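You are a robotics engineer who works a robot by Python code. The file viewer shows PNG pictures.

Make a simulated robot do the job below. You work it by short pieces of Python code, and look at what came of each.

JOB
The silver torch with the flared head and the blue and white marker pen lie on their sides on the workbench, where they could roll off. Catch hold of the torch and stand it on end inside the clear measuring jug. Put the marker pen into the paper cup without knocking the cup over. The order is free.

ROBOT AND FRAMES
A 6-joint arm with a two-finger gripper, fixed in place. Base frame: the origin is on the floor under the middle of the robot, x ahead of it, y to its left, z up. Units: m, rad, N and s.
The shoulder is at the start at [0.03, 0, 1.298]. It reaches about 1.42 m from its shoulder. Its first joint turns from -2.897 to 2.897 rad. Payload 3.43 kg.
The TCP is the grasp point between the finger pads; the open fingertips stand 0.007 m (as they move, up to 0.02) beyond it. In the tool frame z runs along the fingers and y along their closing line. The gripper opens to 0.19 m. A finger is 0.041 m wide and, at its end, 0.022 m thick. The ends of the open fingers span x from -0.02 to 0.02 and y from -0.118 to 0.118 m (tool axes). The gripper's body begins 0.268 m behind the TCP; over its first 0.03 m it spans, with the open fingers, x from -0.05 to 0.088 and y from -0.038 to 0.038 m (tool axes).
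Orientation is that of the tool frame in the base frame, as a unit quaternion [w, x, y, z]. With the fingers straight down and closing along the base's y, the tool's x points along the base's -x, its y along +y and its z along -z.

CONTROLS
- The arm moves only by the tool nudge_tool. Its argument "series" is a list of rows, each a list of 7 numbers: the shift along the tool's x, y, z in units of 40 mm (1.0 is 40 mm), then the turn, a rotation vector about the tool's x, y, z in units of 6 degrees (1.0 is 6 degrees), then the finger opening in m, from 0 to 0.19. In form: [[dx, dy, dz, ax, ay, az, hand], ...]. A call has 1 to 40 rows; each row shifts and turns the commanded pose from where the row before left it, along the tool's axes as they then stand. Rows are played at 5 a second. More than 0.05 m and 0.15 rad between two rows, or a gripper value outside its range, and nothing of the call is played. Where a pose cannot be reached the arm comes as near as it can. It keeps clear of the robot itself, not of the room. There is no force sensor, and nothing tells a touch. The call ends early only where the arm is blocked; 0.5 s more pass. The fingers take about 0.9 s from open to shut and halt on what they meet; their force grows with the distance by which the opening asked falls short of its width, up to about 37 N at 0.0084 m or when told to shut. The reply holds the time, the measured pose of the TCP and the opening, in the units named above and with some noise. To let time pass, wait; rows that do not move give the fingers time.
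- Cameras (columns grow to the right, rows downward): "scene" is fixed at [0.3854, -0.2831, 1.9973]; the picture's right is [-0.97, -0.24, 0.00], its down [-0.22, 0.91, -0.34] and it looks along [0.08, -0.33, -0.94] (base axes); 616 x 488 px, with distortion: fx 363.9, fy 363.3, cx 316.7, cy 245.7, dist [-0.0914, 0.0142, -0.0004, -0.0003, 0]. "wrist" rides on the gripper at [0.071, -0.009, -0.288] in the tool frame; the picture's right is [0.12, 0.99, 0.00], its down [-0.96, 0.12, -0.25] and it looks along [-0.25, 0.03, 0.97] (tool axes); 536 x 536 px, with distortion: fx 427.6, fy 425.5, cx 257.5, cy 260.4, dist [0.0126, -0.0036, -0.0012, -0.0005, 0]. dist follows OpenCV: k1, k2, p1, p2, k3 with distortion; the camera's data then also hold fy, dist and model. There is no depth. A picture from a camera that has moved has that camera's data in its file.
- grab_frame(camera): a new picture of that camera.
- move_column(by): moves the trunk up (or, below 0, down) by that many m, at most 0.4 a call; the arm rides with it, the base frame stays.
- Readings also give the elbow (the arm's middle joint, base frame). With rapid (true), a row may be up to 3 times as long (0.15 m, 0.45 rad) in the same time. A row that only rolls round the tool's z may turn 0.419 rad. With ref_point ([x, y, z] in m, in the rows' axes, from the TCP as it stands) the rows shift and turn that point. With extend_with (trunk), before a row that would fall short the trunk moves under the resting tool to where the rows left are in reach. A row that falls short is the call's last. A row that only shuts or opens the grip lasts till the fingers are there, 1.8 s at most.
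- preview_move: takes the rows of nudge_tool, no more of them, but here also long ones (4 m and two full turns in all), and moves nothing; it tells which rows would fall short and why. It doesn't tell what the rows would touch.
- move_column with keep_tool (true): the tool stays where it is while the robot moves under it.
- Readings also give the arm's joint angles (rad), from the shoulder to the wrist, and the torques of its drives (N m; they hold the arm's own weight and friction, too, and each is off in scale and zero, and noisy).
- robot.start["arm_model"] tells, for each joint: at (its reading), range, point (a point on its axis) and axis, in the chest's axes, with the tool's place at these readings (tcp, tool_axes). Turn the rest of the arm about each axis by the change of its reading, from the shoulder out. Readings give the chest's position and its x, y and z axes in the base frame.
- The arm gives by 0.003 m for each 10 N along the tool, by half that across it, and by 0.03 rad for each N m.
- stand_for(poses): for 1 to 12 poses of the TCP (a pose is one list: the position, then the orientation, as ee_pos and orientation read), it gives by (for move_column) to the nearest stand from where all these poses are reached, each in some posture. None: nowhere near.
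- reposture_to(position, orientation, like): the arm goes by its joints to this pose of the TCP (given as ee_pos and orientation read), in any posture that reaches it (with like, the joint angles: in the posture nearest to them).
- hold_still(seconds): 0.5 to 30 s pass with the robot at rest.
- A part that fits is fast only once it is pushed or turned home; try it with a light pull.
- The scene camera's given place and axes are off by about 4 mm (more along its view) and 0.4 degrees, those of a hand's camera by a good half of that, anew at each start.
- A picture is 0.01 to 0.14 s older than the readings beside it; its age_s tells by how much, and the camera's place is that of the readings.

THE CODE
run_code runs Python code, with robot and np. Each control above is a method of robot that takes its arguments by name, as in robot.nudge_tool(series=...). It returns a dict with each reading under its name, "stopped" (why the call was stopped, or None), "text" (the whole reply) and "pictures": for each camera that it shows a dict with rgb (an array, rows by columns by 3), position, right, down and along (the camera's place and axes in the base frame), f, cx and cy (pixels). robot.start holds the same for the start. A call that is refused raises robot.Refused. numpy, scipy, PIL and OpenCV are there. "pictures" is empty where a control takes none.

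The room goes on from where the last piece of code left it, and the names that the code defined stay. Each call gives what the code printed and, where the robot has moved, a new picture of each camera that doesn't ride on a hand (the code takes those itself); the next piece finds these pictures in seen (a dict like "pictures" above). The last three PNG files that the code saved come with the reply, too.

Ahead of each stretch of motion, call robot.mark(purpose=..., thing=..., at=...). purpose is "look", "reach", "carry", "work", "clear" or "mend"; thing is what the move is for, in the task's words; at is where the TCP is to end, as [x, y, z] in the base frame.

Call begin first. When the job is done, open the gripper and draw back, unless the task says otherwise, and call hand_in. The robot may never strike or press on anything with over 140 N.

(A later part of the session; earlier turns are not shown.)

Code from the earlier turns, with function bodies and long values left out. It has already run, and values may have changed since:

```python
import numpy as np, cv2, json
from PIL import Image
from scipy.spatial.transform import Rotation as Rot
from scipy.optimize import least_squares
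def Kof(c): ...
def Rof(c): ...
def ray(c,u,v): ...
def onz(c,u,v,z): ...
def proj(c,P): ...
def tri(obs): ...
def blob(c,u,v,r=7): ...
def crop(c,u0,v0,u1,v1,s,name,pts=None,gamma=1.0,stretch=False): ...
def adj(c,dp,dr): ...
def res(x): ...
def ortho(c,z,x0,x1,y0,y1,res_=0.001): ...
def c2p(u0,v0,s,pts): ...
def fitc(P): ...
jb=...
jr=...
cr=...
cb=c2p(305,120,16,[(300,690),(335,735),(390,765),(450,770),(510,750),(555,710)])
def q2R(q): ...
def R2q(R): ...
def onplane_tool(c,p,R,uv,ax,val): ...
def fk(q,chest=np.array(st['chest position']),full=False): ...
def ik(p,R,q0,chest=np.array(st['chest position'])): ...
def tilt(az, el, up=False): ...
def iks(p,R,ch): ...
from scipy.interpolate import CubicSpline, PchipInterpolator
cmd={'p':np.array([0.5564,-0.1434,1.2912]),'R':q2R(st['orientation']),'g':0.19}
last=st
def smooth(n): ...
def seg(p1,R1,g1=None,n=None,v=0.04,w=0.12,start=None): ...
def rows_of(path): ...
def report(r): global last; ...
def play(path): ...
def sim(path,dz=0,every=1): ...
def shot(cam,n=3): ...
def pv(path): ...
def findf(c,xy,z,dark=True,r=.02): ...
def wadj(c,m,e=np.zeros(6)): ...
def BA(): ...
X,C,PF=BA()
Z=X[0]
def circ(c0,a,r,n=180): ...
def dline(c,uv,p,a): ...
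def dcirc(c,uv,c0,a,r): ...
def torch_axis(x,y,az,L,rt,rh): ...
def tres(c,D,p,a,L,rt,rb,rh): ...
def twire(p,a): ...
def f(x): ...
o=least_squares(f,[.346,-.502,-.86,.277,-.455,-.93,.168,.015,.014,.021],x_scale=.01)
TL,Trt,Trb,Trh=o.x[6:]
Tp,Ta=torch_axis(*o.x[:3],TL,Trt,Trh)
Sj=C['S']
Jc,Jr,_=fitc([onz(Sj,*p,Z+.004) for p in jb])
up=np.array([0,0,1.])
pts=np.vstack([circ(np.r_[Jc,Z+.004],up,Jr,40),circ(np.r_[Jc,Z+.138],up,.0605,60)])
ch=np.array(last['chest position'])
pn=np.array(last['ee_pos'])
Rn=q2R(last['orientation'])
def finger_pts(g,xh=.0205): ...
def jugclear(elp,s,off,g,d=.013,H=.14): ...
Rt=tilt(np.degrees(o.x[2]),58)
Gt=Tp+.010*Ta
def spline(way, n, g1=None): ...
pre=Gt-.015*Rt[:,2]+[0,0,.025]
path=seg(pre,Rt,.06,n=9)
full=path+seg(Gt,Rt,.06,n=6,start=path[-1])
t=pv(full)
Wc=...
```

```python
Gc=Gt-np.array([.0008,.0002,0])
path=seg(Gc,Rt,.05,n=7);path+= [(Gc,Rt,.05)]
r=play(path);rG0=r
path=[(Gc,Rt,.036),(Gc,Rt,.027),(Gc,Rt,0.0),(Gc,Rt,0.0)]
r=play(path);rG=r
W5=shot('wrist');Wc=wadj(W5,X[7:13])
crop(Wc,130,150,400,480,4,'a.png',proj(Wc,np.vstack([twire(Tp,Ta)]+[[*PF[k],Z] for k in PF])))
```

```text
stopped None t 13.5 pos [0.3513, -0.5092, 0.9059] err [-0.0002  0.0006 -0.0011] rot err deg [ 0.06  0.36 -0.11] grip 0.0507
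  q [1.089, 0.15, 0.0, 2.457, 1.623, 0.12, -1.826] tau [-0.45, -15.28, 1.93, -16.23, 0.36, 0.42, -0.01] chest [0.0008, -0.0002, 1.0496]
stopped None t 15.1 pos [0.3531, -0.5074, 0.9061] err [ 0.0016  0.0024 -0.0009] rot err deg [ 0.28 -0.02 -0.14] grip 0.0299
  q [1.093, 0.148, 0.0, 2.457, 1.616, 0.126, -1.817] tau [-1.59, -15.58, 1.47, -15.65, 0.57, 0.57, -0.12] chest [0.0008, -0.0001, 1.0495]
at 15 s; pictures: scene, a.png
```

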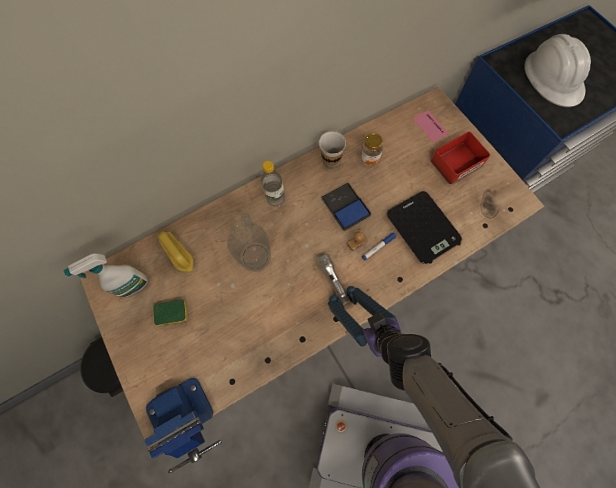

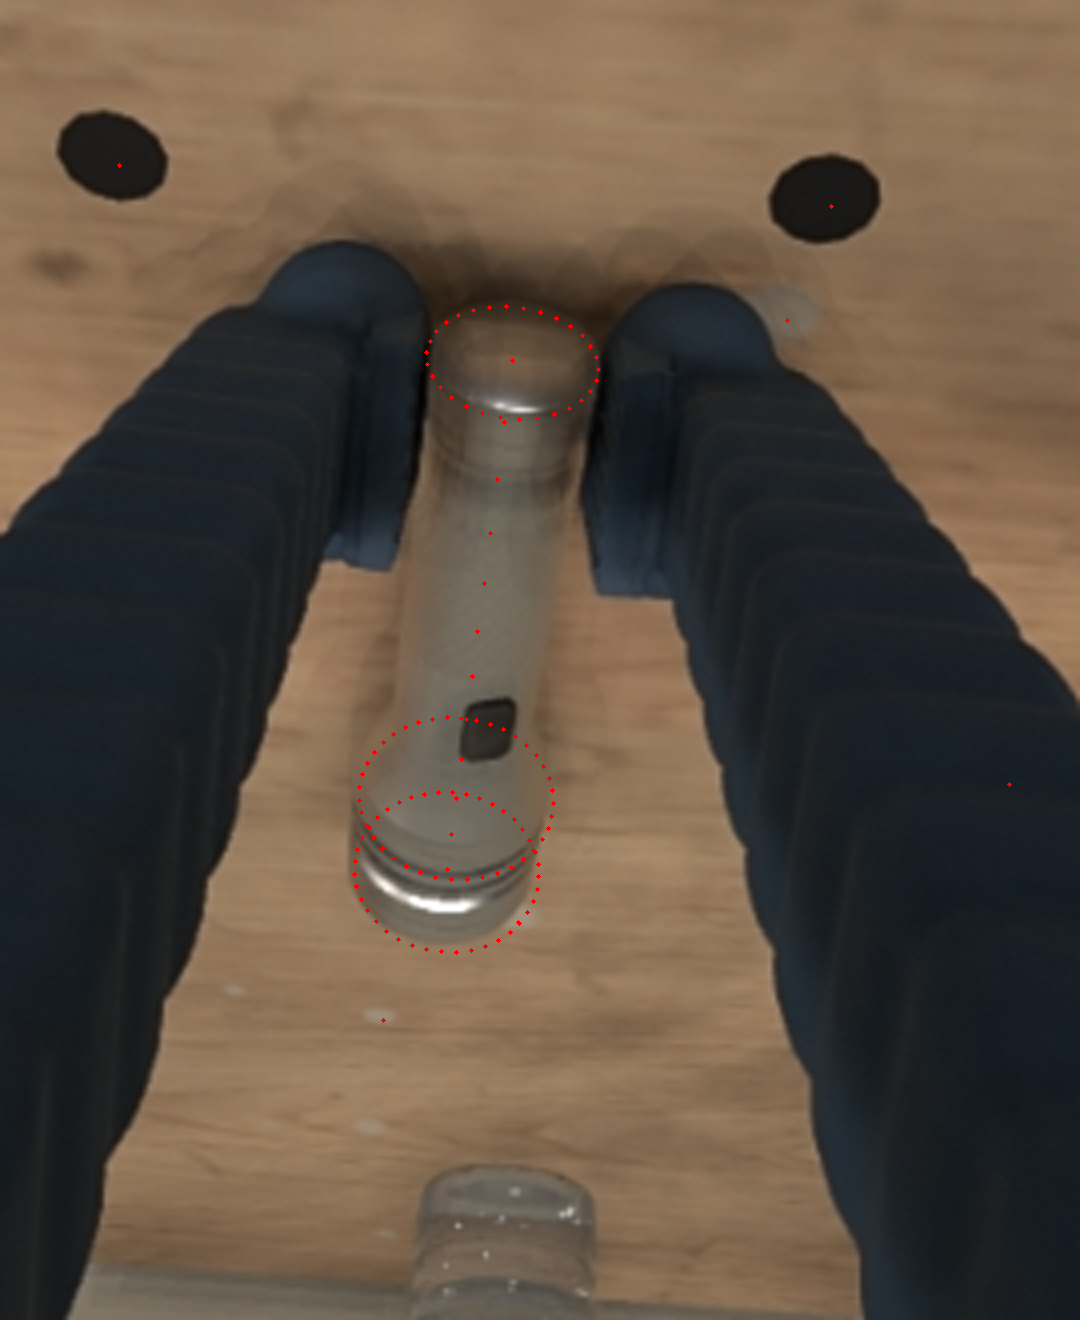

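```python
def refine(c,keys,prior=(.0008,.003)):
    c=wadj(c,X[7:13]);ob=[(k,findf(c,PF[k],Z,k[0]=='h',.02 if k[0]=='h' else .014)[0]) for k in keys]
    def f(e):
        cc=adj(c,e[:3],e[3:]);return np.r_[np.ravel([(proj(cc,[*PF[k],Z])[0]-uv)/.4 for k,uv in ob]),e[:3]/prior[0],e[3:]/prior[1]]
    o_=least_squares(f,np.zeros(6),x_scale=.003,loss='soft_l1');print('refine',o_.x.round(4),o_.fun[:-6].round(1));return adj(c,o_.x[:3],o_.x[3:])
def toolcam(c,r):
    # the wrist camera (with the mount correction) in tool axes
    p,R=np.array(r['ee_pos']),q2R(r['orientation']);c=dict(wadj(c,X[7:13]))
    c['position']=R.T@(c['position']-p)
    for k in('right','down','along'):c[k]=R.T@c[k]
    return c
TC=toolcam(W5,rG);print(TC['position'],TC['along'])
W5r=refine(W5,['hd','he','s6'])
# torch in tool axes, through the camera
M=Rof(TC).T@Rof(W5r);tp=TC['position']+M@(Tp-W5r['position']);ta=M@Ta;print('tail',tp.round(4),'axis',ta.round(4),np.degrees(np.arccos(ta[2])))
crop(TC,200,200,320,400,6,'a.png',proj(TC,twire(tp,ta)))
robot.mark(purpose='carry',thing='silver torch',at=[.66,-.58,1.036])
Rl=Rot.from_rotvec(Rt[:,1]*np.radians(-4)).as_matrix()@Rt
print(Rl[:,2],Rt[:,2])
path=seg(Gc+[.006,-.006,.05],Rl,0.0,n=7)
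r=play(path);W6=shot('wrist');TC6=dict(TC);TC6['rgb']=W6['rgb']
crop(TC6,200,200,320,400,6,'b.png',proj(TC,twire(tp,ta)))
```

```text
[ 0.07142635 -0.00875374 -0.28661992] [-0.24665918  0.02754466  0.96870177]
refine [ 0.0008  0.0001  0.0003 -0.0005 -0.0019  0.0014] [ 0.3 -0.2  0.   0.5 -0.2 -0.1]
tail [ 0.0133 -0.0032  0.0033] axis [-0.8761  0.0013  0.4821] 61.17870214879129
[ 0.3869431  -0.44245513 -0.80901699] [ 0.34884952 -0.39889652 -0.8480481 ]
stopped None t 16.9 pos [0.3574, -0.5152, 0.9574] err [-0.0001  0.0006  0.0004] rot err deg [-0.07  0.2  -0.05] grip 0.0299
  q [1.103, 0.066, 0.0, 2.45, 1.477, 0.145, -1.681] tau [-1.23, -13.89, 1.44, -18.27, 0.28, 0.28, 0.13] chest [0.0008, -0.0002, 1.0496]
at 17 s; pictures: scene, a.png, b.png
```

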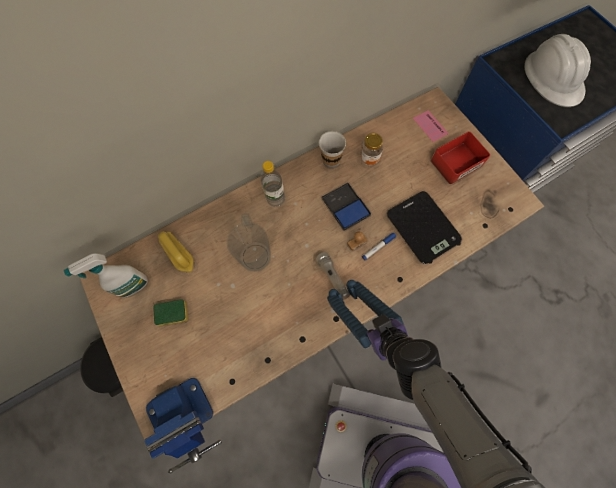

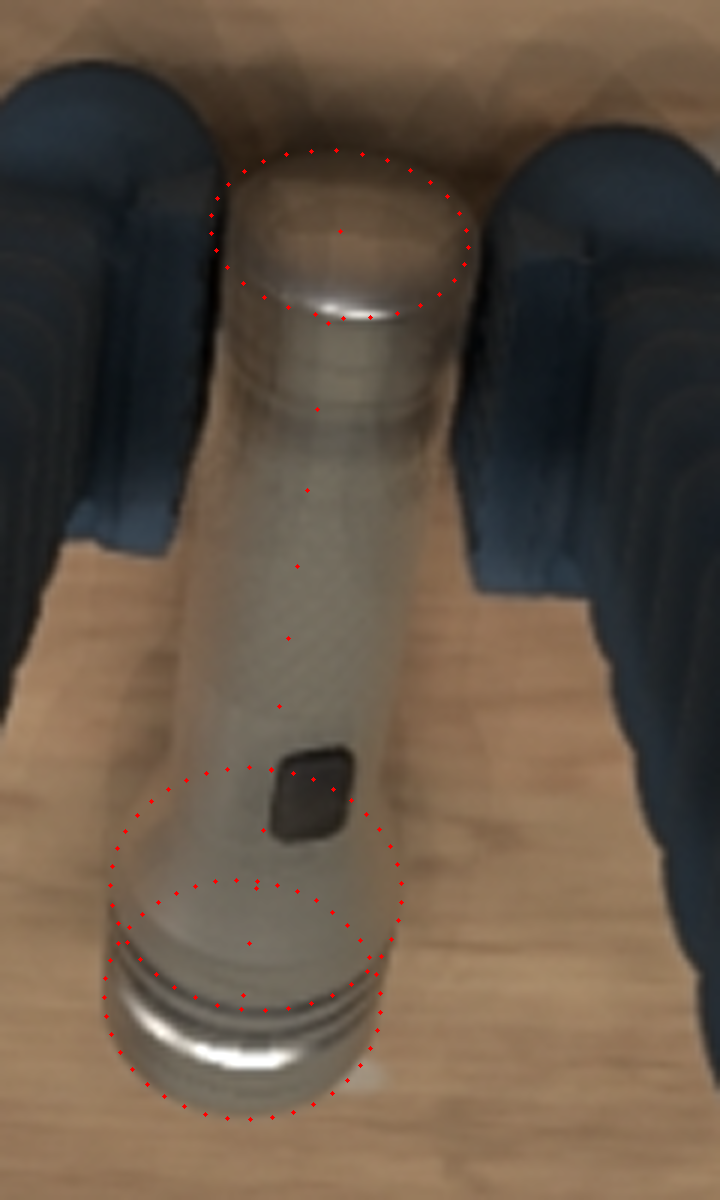

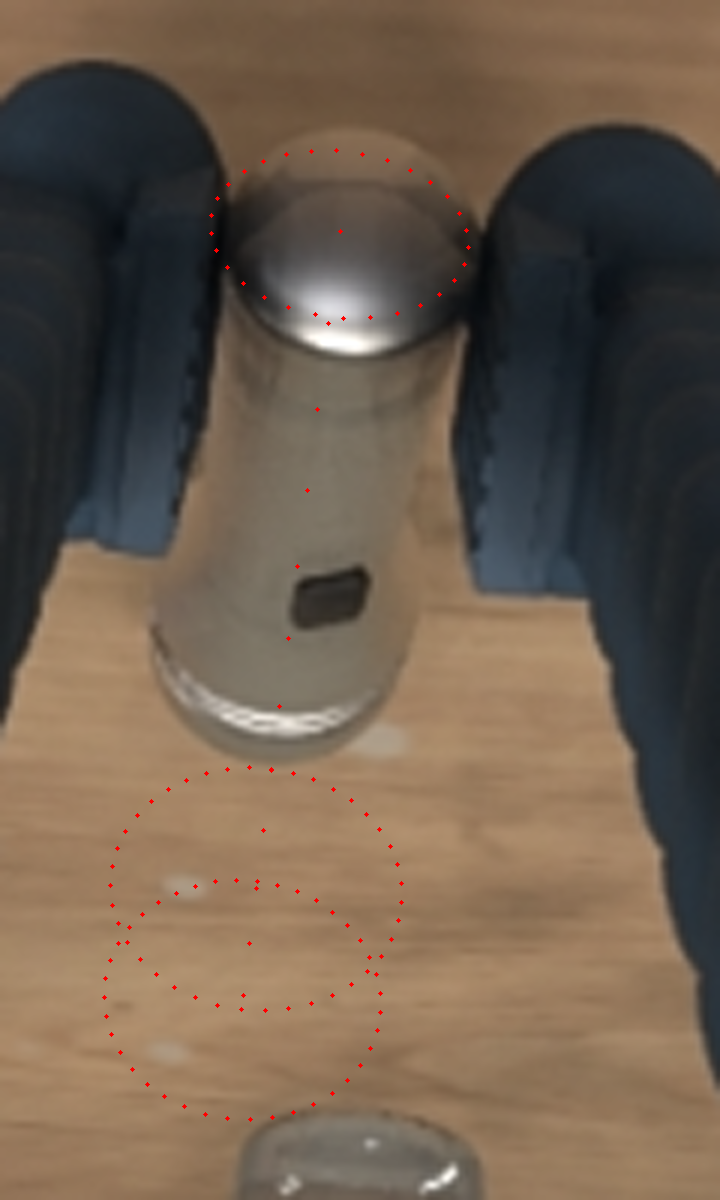

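```python
S6=shot('scene');Sc=adj(S6,X[1:4],X[4:7])
def fit_inhand(c,tailpts,frontpts,headpts,x0,bodypts=[]):
    def ax(x): return np.array([-np.sin(x[3])*np.cos(x[4]),np.sin(x[4]),np.cos(x[3])*np.cos(x[4])])
    def f(x):
        p,a=x[:3],ax(x)
        return np.r_[[dcirc(c,u,p,a,Trt) for u in tailpts],[dcirc(c,u,p+a*TL,a,Trh) for u in frontpts],[dline(c,u,p,a)-Trh for u in headpts],[dline(c,u,p,a)-Trb for u in bodypts],(x[:3]-x0[:3])*.05]*1000
    o_=least_squares(f,x0,x_scale=[.003]*3+[.03]*2,diff_step=None);print(o_.x[:3].round(4),np.degrees(o_.x[3:]).round(1),o_.fun.round(1));return o_.x[:3],ax(o_.x)
tp6,ta6=fit_inhand(TC,c2p(200,200,6,[(355,126),(280,145),(435,160),(226,235),(482,255),(345,357),(270,325),(430,335)]),c2p(200,200,6,[(275,765),(195,735),(365,738)]),c2p(200,200,6,[(150,630),(418,630)]),np.array([.009,-.001,0.0,np.radians(38),0]))
pn=np.array(last['ee_pos']);Rn=q2R(last['orientation'])
wp,wa=pn+Rn@tp6,Rn@ta6;hc=circ(wp+wa*TL,wa,Trh);print('tail',wp.round(4),'axis',wa.round(3),'pitch',np.degrees(np.arcsin(-wa[2])),'lowest',hc[hc[:,2].argmin()].round(4),'Z',Z)
crop(TC6,200,200,320,350,7,'a.png',proj(TC,twire(tp6,ta6)));crop(Sc,300,235,380,325,11,'b.png',proj(Sc,twire(wp,wa)))
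# pivot = point fixed in both torch and tool
from numpy.linalg import lstsq
print('pivot s', lstsq((ta-ta6)[[0,2],None],(tp6-tp)[[0,2]],rcond=None)[0], 'orig head low',(Tp+Ta*TL).round(4))
```

```text
[ 0.0124 -0.0015  0.004 ] [37.9 -0.5] [ 0.1  0.1  0.4  0.1  0.1  0.   0.2  0.2  0.3  0.1  0.4  0.4  0.1  0.2
 -0.   0.2]
tail [ 0.3512 -0.5104  0.9469] axis [ 0.624 -0.73  -0.279] pitch 16.1941994142862 lowest [ 0.4467 -0.6218  0.8816] Z 0.882019212932948
pivot s [0.00030218] orig head low [ 0.4504 -0.6217  0.9054]
at 17 s; pictures: a.png, b.png
```

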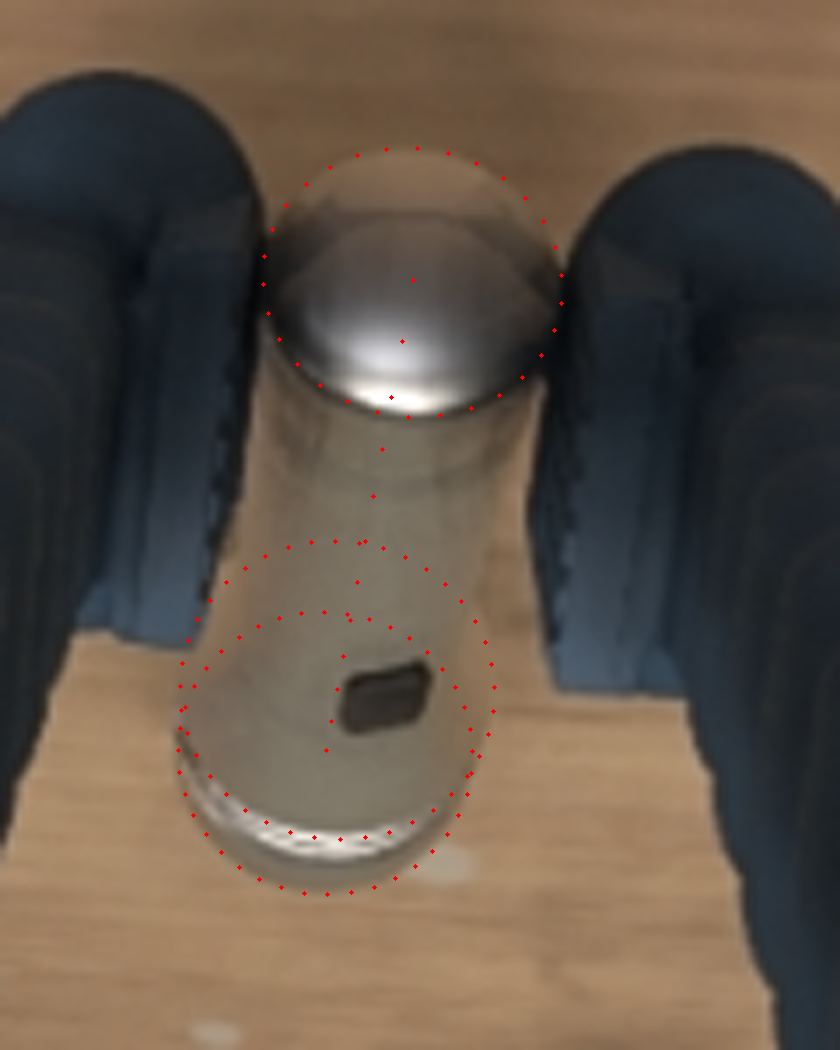

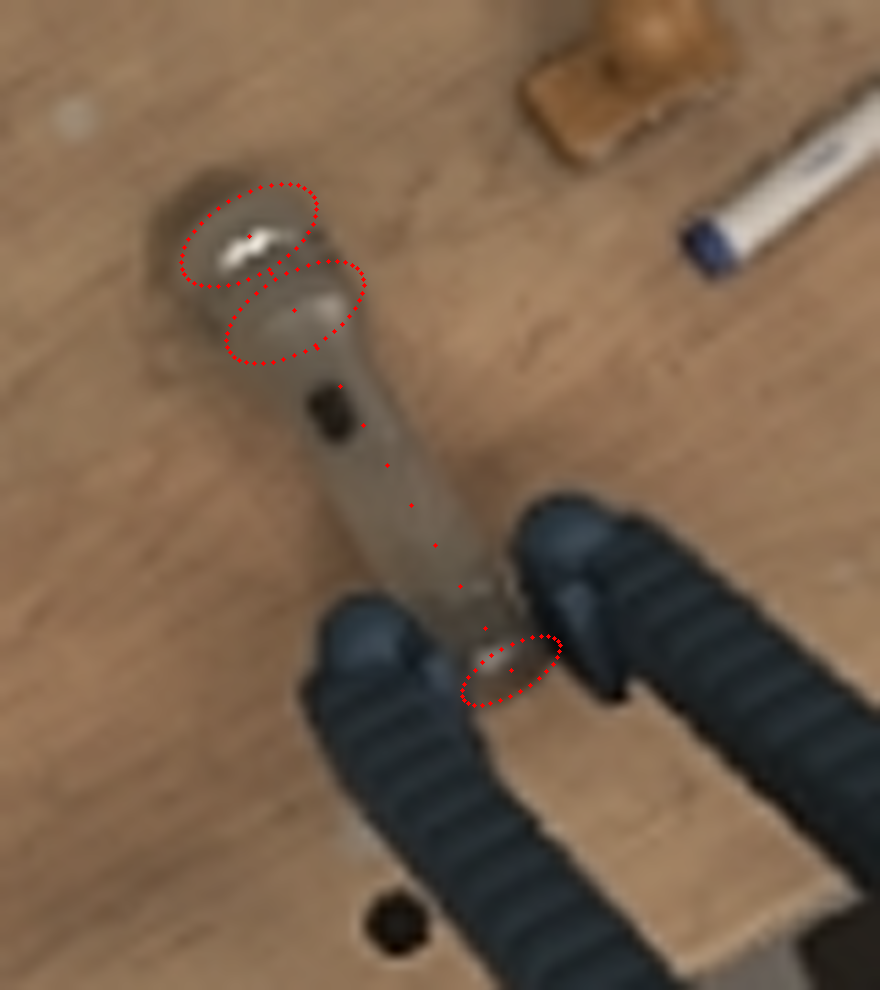

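```python
Hc=hc[hc[:,2].argmin()].copy();h=wa.copy();h[2]=0;h/=np.linalg.norm(h)
def piv(p): return Hc+(-TL*np.cos(p)+Trh*np.sin(p))*h+(TL*np.sin(p)+Trh*np.cos(p))*up
p_0=np.arcsin(-wa[2]);off=cmd['p']-(piv(p_0)-cmd['R']@tp6);print(off)
az0=np.degrees(o.x[2]);n=16;path=[]
for s in smooth(n):
    p=p_0+(np.radians(92)-p_0)*s;R=tilt(az0,54+14*s)
    lift=.018*np.clip((s-.72)/.28,0,1)**1.5+.002*s
    path.append((piv(p)+lift*up-R@tp6+off*(1-s),R,0.0))
sim(path,every=2);t=pv(path);print(t)
if t.startswith('every row'):
    robot.mark(purpose='carry',thing='silver torch',at=[.66,-.58,1.05])
    play(path);W7=shot('wrist');TC7=dict(TC);TC7['rgb']=W7['rgb'];S7=shot('scene');Sc=adj(S7,X[1:4],X[4:7])
    Rn=q2R(last['orientation']);pn=np.array(last['ee_pos'])
    crop(TC7,190,130,330,320,6,'a.png',proj(TC,twire(tp6,Rn.T@-up)));crop(Sc,280,210,370,310,10,'b.png',proj(Sc,twire(pn+Rn@tp6,-up)))
```

```text
[-5.10710859e-05 -7.85608803e-04 -3.98243474e-04]
0 [ 0.358 -0.517  0.959] [ 1.1   0.07  0.    2.44  1.44  0.15 -1.65] True dq 0.03
2 [ 0.364 -0.523  0.974] [ 1.09  0.06  0.    2.39  0.93  0.17 -1.13] True dq 0.29
4 [ 0.375 -0.536  0.998] [ 1.08  0.06  0.    2.29  0.49  0.26 -0.66] True dq 0.2
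6 [ 0.393 -0.557  1.023] [ 1.06  0.09  0.    2.16  0.27  0.39 -0.43] True dq 0.09
8 [ 0.416 -0.584  1.042] [ 1.04  0.14  0.    2.01  0.17  0.52 -0.31] True dq 0.07
10 [ 0.44  -0.612  1.052] [ 1.02  0.21  0.    1.87  0.12  0.63 -0.25] True dq 0.07
12 [ 0.459 -0.634  1.062] [ 1.01  0.27  0.    1.75  0.09  0.72 -0.21] True dq 0.06
14 [ 0.471 -0.647  1.068] [ 1.    0.31  0.    1.67  0.08  0.78 -0.2 ] True dq 0.03
15 [ 0.472 -0.649  1.068] [ 1.    0.31  0.    1.66  0.08  0.79 -0.19] True dq 0.01
every row is in reach
stopped None t 20.8 pos [0.4707, -0.6497, 1.0671] err [-0.0015 -0.0005 -0.0011] rot err deg [ 0.21  0.1  -0.27] grip 0.0299
  q [1.004, 0.312, 0.0, 1.656, 0.079, 0.796, -0.19] tau [-1.43, -26.97, 1.6, -23.39, 0.55, -1.21, 0.0] chest [0.001, -0.0002, 1.0496]
at 21 s; pictures: scene, a.png, b.png
```

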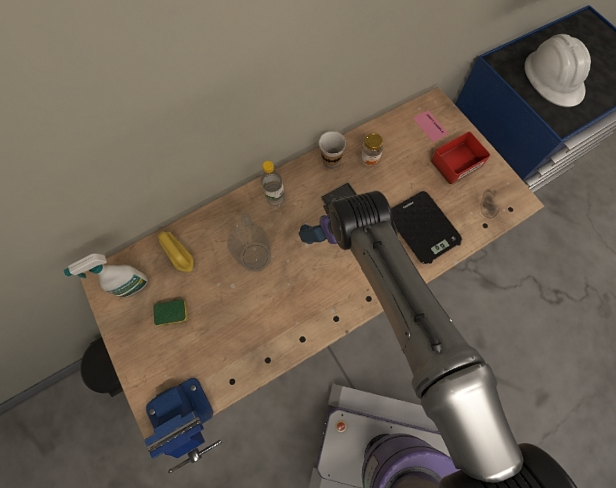

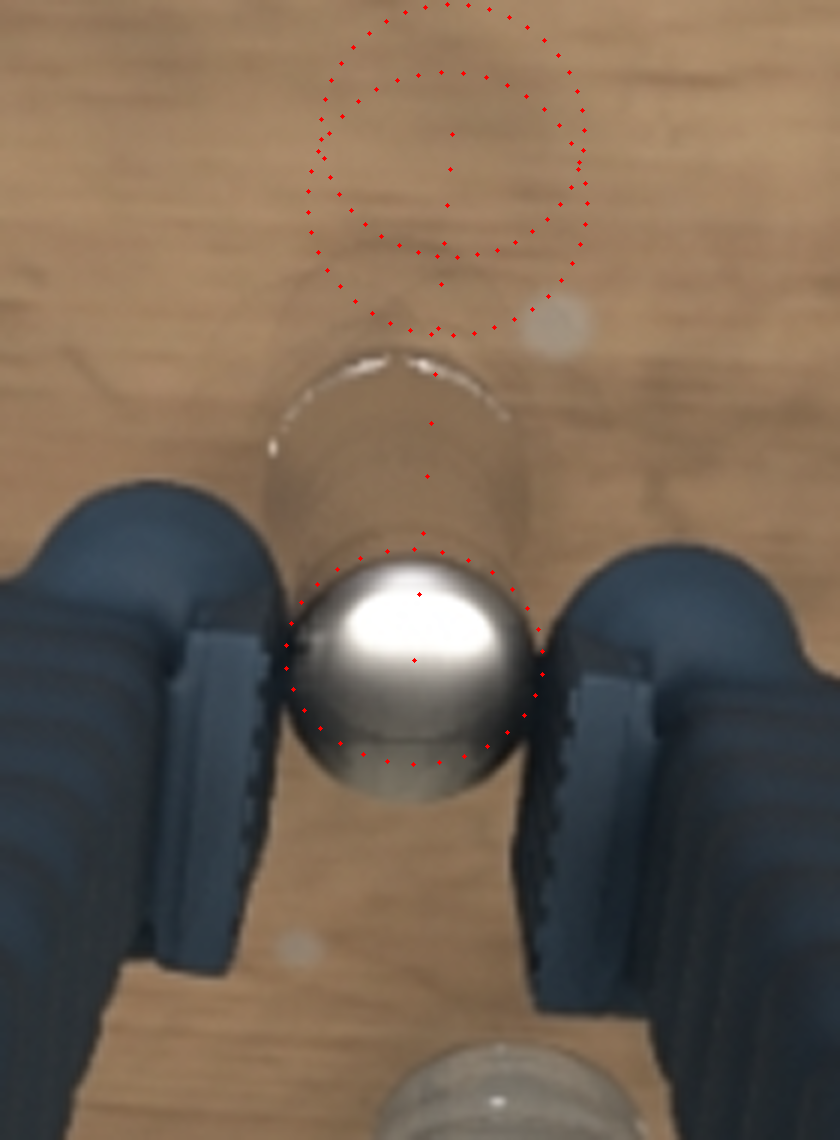

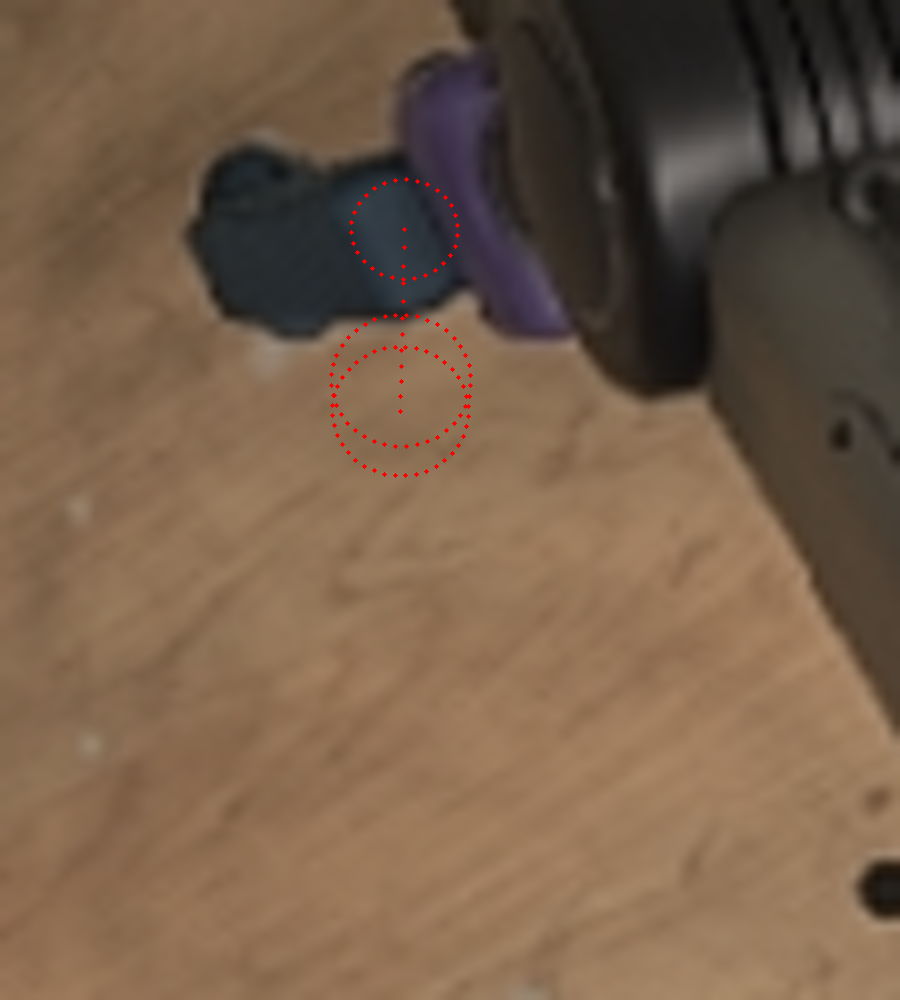

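```python
W7=shot('wrist',8);TC7['rgb']=W7['rgb']
im=W7['rgb'][175:245,220:295].astype(float)
g=im.mean(2);lo,hi=np.percentile(g,8),np.percentile(g,85)
Image.fromarray(cv2.resize((np.clip((g-lo)/(hi-lo),0,1)*255).astype(np.uint8),None,fx=14,fy=14,interpolation=cv2.INTER_CUBIC)).save('b.png')
tp7,ta7=fit_inhand(TC,c2p(190,130,6,[(412,555),(330,590),(495,585),(287,675),(537,690),(410,803),(330,770),(495,772)]),c2p(190,130,6,[(397,352),(320,378),(480,382)]),c2p(190,130,6,[(265,490),(528,500)]),np.array([.0115,-.0015,0.004,np.radians(-1),0]))
crop(TC7,215,170,305,275,9,'a.png',proj(TC,twire(tp7,ta7)))
wa7=Rn@ta7;print(wa7,np.degrees(np.arccos(-wa7[2])),pn+Rn@(tp7+TL*ta7))
```

```text
[ 0.0084 -0.0012  0.0111] [-1.2 -1.3] [ 0.3  0.2  0.3  0.   0.   0.2  0.2  0.2  0.1  0.3  0.7 -0.  -1.2 -0.2
  0.   0.4]
[ 0.21350512 -0.27909796 -0.93622641] 20.57280806265288 [ 0.50141639 -0.69215427  0.90463896]
at 21 s; pictures: b.png, a.png
```

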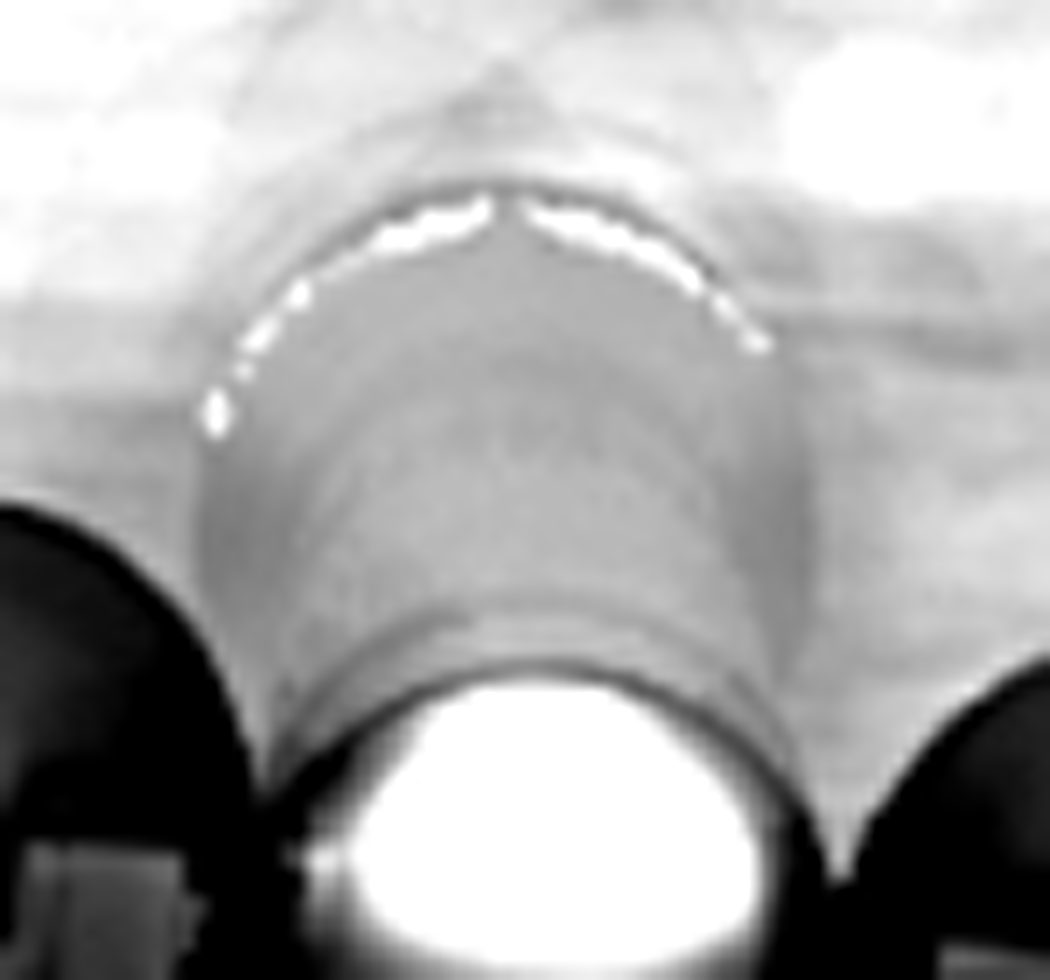

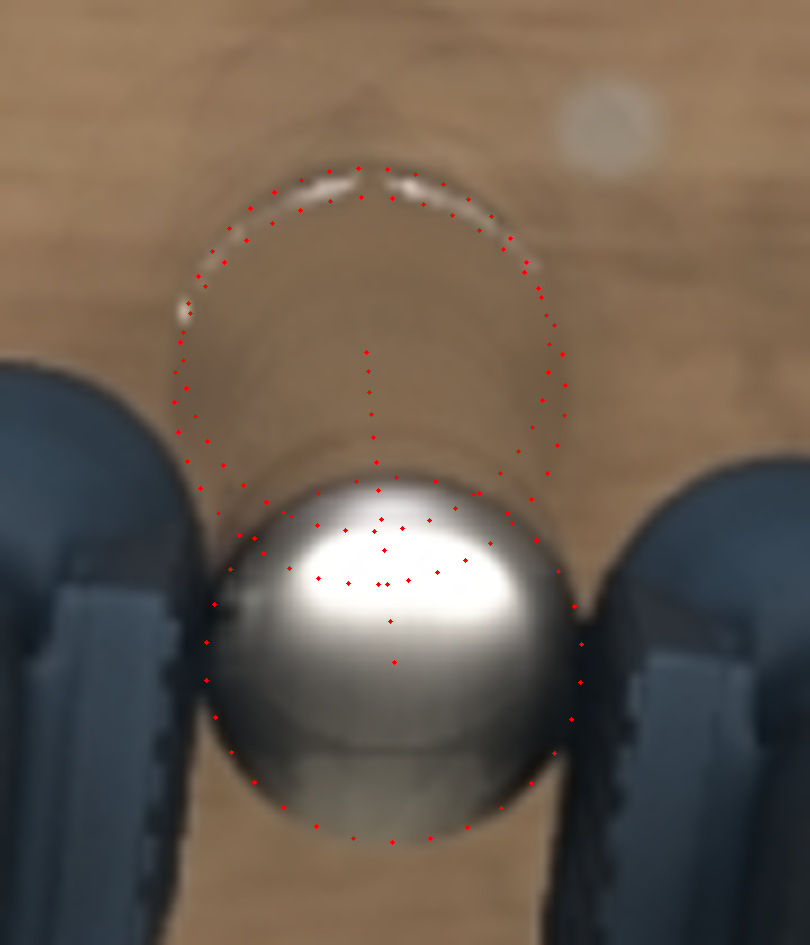

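```python
tpH=np.array([.0095,-.0013,.006]);taH=ta7.copy();Bt=tpH+TL*taH
def align(R,a_tool,target):
    a=R@a_tool;v=np.cross(a,target);s=np.linalg.norm(v);return Rot.from_rotvec(v/s*np.arctan2(s,a@target)).as_matrix()@R
Rv=align(tilt(az0,90),taH,-up)
def Rpart(f): return cmd['R']@Rot.from_rotvec(f*Rot.from_matrix(cmd['R'].T@Rv).as_rotvec()).as_matrix()
way=[]
for B,f_ in(([.508,-.684,.985],.15),([.565,-.645,1.049],.35),([Jc[0],Jc[1],1.052],.55)):
    R=Rpart(f_);way.append((np.array(B)-R@Bt,R))
path=spline(way,18)
for p,R,g in path[::2]:
    B=p+R@Bt;print(B.round(3),round(np.linalg.norm(B[:2]-Jc),3),round(B[2]-Z-.139,3))
Bf=np.r_[Jc,Z+.006]
full=path+seg(Bf-Rv@Bt,Rv,n=14,start=path[-1]);sim(full,every=3)
t=pv(full);print(t)
if t.startswith('every row'):
    robot.mark(purpose='carry',thing='silver torch',at=(Bf-Rv@Bt).tolist())
    play(path);W8=shot('wrist',6);TC8=dict(TC);TC8['rgb']=W8['rgb'];Wc=wadj(W8,X[7:13])
    jw=np.vstack([circ(np.r_[Jc,Z+.004],up,Jr,40),circ(np.r_[Jc,Z+.139],up,.0605,60)])
    crop(Wc,150,60,370,320,5,'a.png',np.vstack([proj(Wc,jw),proj(TC,twire(tp7,ta7)),proj(Wc,[[*PF[k],Z] for k in PF])]))
    Image.fromarray(W8['rgb']).resize((1072,1072),Image.BICUBIC).save('w.png')
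```

```text
[ 0.501 -0.69   0.913] 0.195 -0.108
[ 0.501 -0.689  0.933] 0.194 -0.088
[ 0.504 -0.686  0.966] 0.19 -0.055
[ 0.514 -0.68   1.002] 0.179 -0.019
[ 0.545 -0.659  1.04 ] 0.142 0.019
[ 0.579 -0.636  1.05 ] 0.1 0.029
[ 0.613 -0.613  1.052] 0.059 0.031
[ 0.642 -0.593  1.052] 0.024 0.031
[ 0.659 -0.581  1.052] 0.003 0.031
0 [ 0.472 -0.649  1.071] [ 1.    0.31  0.    1.65  0.08  0.8  -0.19] True dq 0.0
3 [ 0.475 -0.65   1.108] [ 1.    0.31  0.    1.55  0.07  0.92 -0.18] True dq 0.05
6 [ 0.492 -0.648  1.163] [ 0.97  0.35  0.    1.36  0.05  1.12 -0.13] True dq 0.07
9 [ 0.545 -0.622  1.212] [ 0.89  0.42  0.    1.12  0.02  1.34 -0.04] True dq 0.07
12 [ 0.6   -0.593  1.216] [ 0.81  0.49  0.    0.97 -0.    1.46  0.05] True dq 0.05
15 [ 0.642 -0.569  1.217] [ 0.74  0.56  0.    0.85 -0.01  1.54  0.11] True dq 0.03
18 [ 0.652 -0.564  1.214] [ 0.73  0.58  0.    0.82 -0.01  1.56  0.12] True dq 0.0
21 [ 0.655 -0.568  1.184] [ 0.74  0.6   0.    0.84 -0.    1.55  0.12] True dq 0.01
24 [ 0.66  -0.574  1.135] [0.74 0.66 0.   0.85 0.01 1.53 0.11] True dq 0.02
27 [ 0.665 -0.581  1.086] [0.75 0.72 0.   0.85 0.01 1.52 0.1 ] True dq 0.02
30 [ 0.668 -0.585  1.056] [0.75 0.76 0.   0.84 0.02 1.52 0.1 ] True dq 0.01
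31 [ 0.669 -0.585  1.053] [0.75 0.76 0.   0.84 0.02 1.52 0.1 ] True dq 0.0
every row is in reach
stopped None t 25.3 pos [0.6539, -0.5632, 1.2169] err [0.0018 0.0005 0.0002] rot err deg [ 0.03 -0.07 -0.02] grip 0.0299
  q [0.731, 0.579, 0.0, 0.801, -0.009, 1.576, 0.12] tau [-1.79, -35.27, 0.26, -22.58, 0.2, -0.48, 0.06] chest [0.0016, -0.0005, 1.0467]
at 25 s; pictures: scene, a.png, w.png
```

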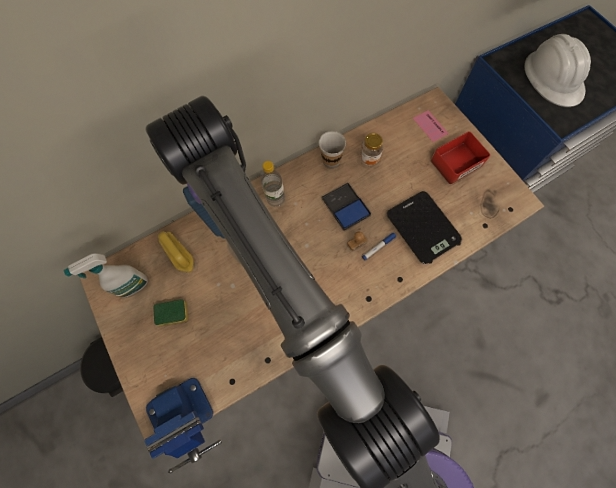

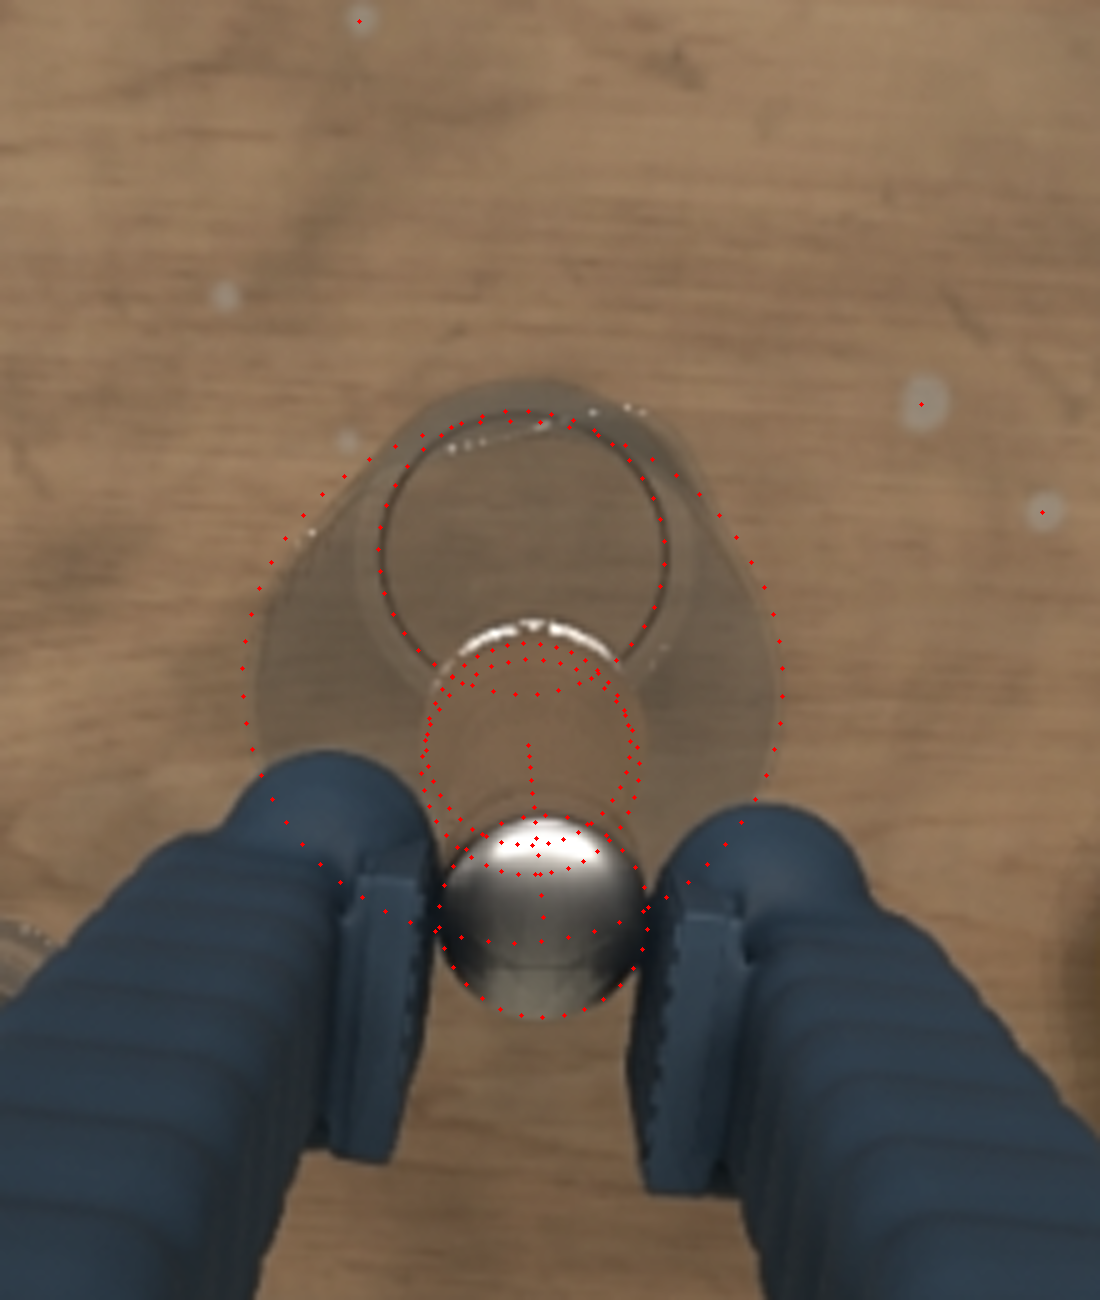

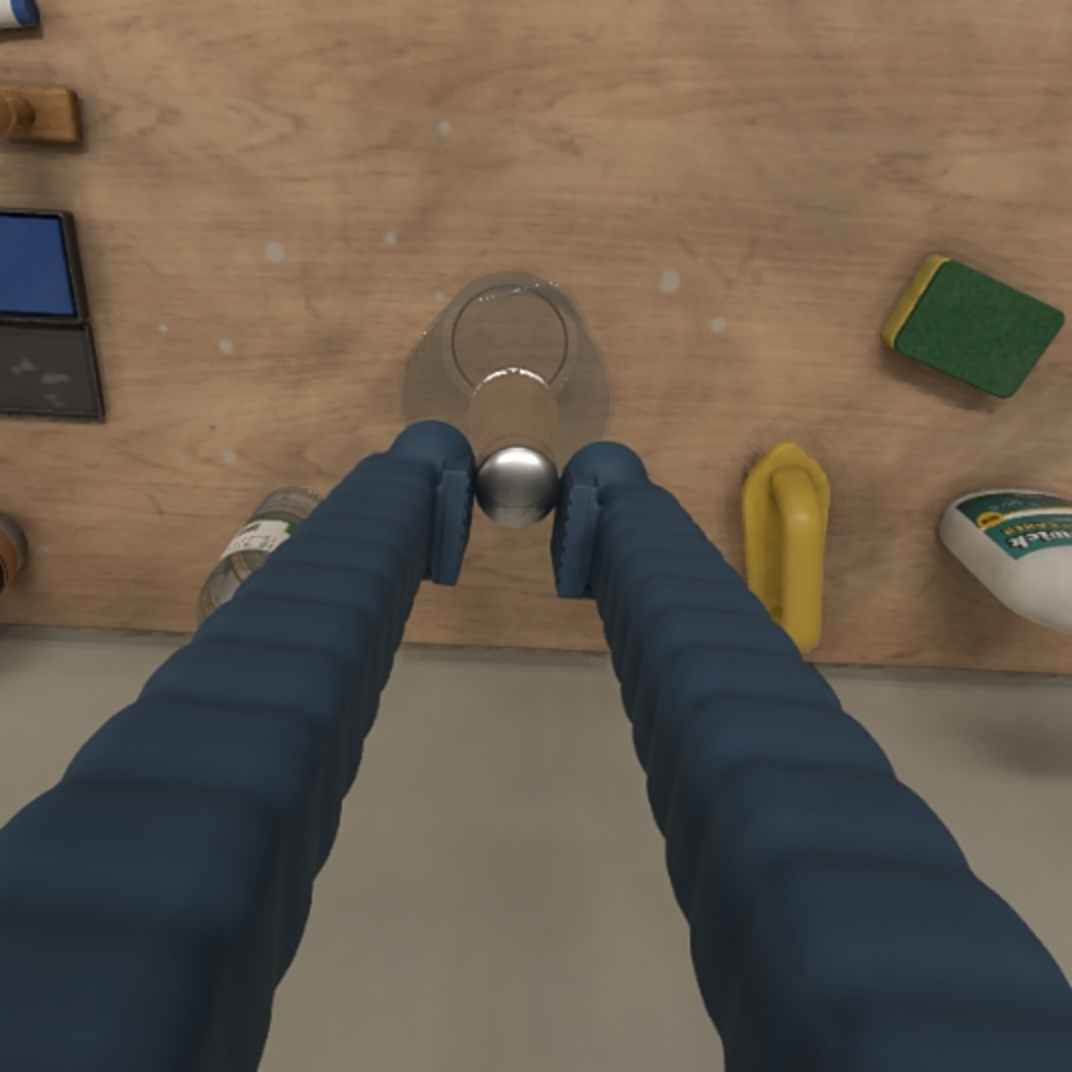

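```python
tp8,ta8=fit_inhand(TC,c2p(150,60,5,[(542,813),(470,843),(613,840),(438,915),(648,922),(540,1020),(472,992),(612,992)]),c2p(150,60,5,[(535,617),(462,643),(605,643)]),c2p(150,60,5,[(423,735),(647,745)]),np.array([.0095,-.0015,0.006,np.radians(-3),0]))
taH=ta8.copy();tpH=np.array([.0095,-.0013,.006]);Bt=tpH+TL*taH
Rv=align(tilt(az0,90),taH,-up)
Bf=np.r_[Jc,Z+.012]
path=seg(Bf-Rv@Bt-[.001,0,0],Rv,n=12)
for p,R,g in path[::2]:
    B=p+R@Bt;print(B.round(3),round(np.linalg.norm(B[:2]-Jc),3))
t=pv(path);print(t)
if t.startswith('every row'):
    play(path);r9=last;W9=shot('wrist',6);TC9=dict(TC);TC9['rgb']=W9['rgb'];Wc=wadj(W9,X[7:13])
    crop(Wc,160,90,360,310,6,'a.png',np.vstack([proj(Wc,jw),proj(TC,twire(tp8,ta8)),proj(Wc,[[*PF[k],Z] for k in PF])]))
    crop(Wc,160,90,360,310,6,'b.png',stretch=True)
```

```text
[ 0.009  -0.0014  0.0076] [-3.2 -1.1] [ 0.2  0.   0.   0.2  0.   0.3  0.   0.1  0.3  0.1  0.4  0.  -0.4 -0.
  0.   0.1]
[ 0.658 -0.575  1.048] 0.005
[ 0.659 -0.575  1.026] 0.005
[ 0.659 -0.576  0.992] 0.004
[ 0.66  -0.577  0.953] 0.002
[ 0.66  -0.578  0.918] 0.002
[ 0.661 -0.579  0.897] 0.001
every row is in reach
stopped None t 28.2 pos [0.669, -0.5854, 1.0602] err [ 0.0015 -0.0005  0.0004] rot err deg [-0.23  0.16 -0.1 ] grip 0.0299
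  q [0.749, 0.717, 0.0, 0.895, 0.01, 1.47, 0.105] tau [-0.39, -39.01, 1.52, -24.06, 0.36, 0.11, -0.21] chest [0.0017, -0.0005, 1.0467]
at 28 s; pictures: scene, a.png, b.png
```

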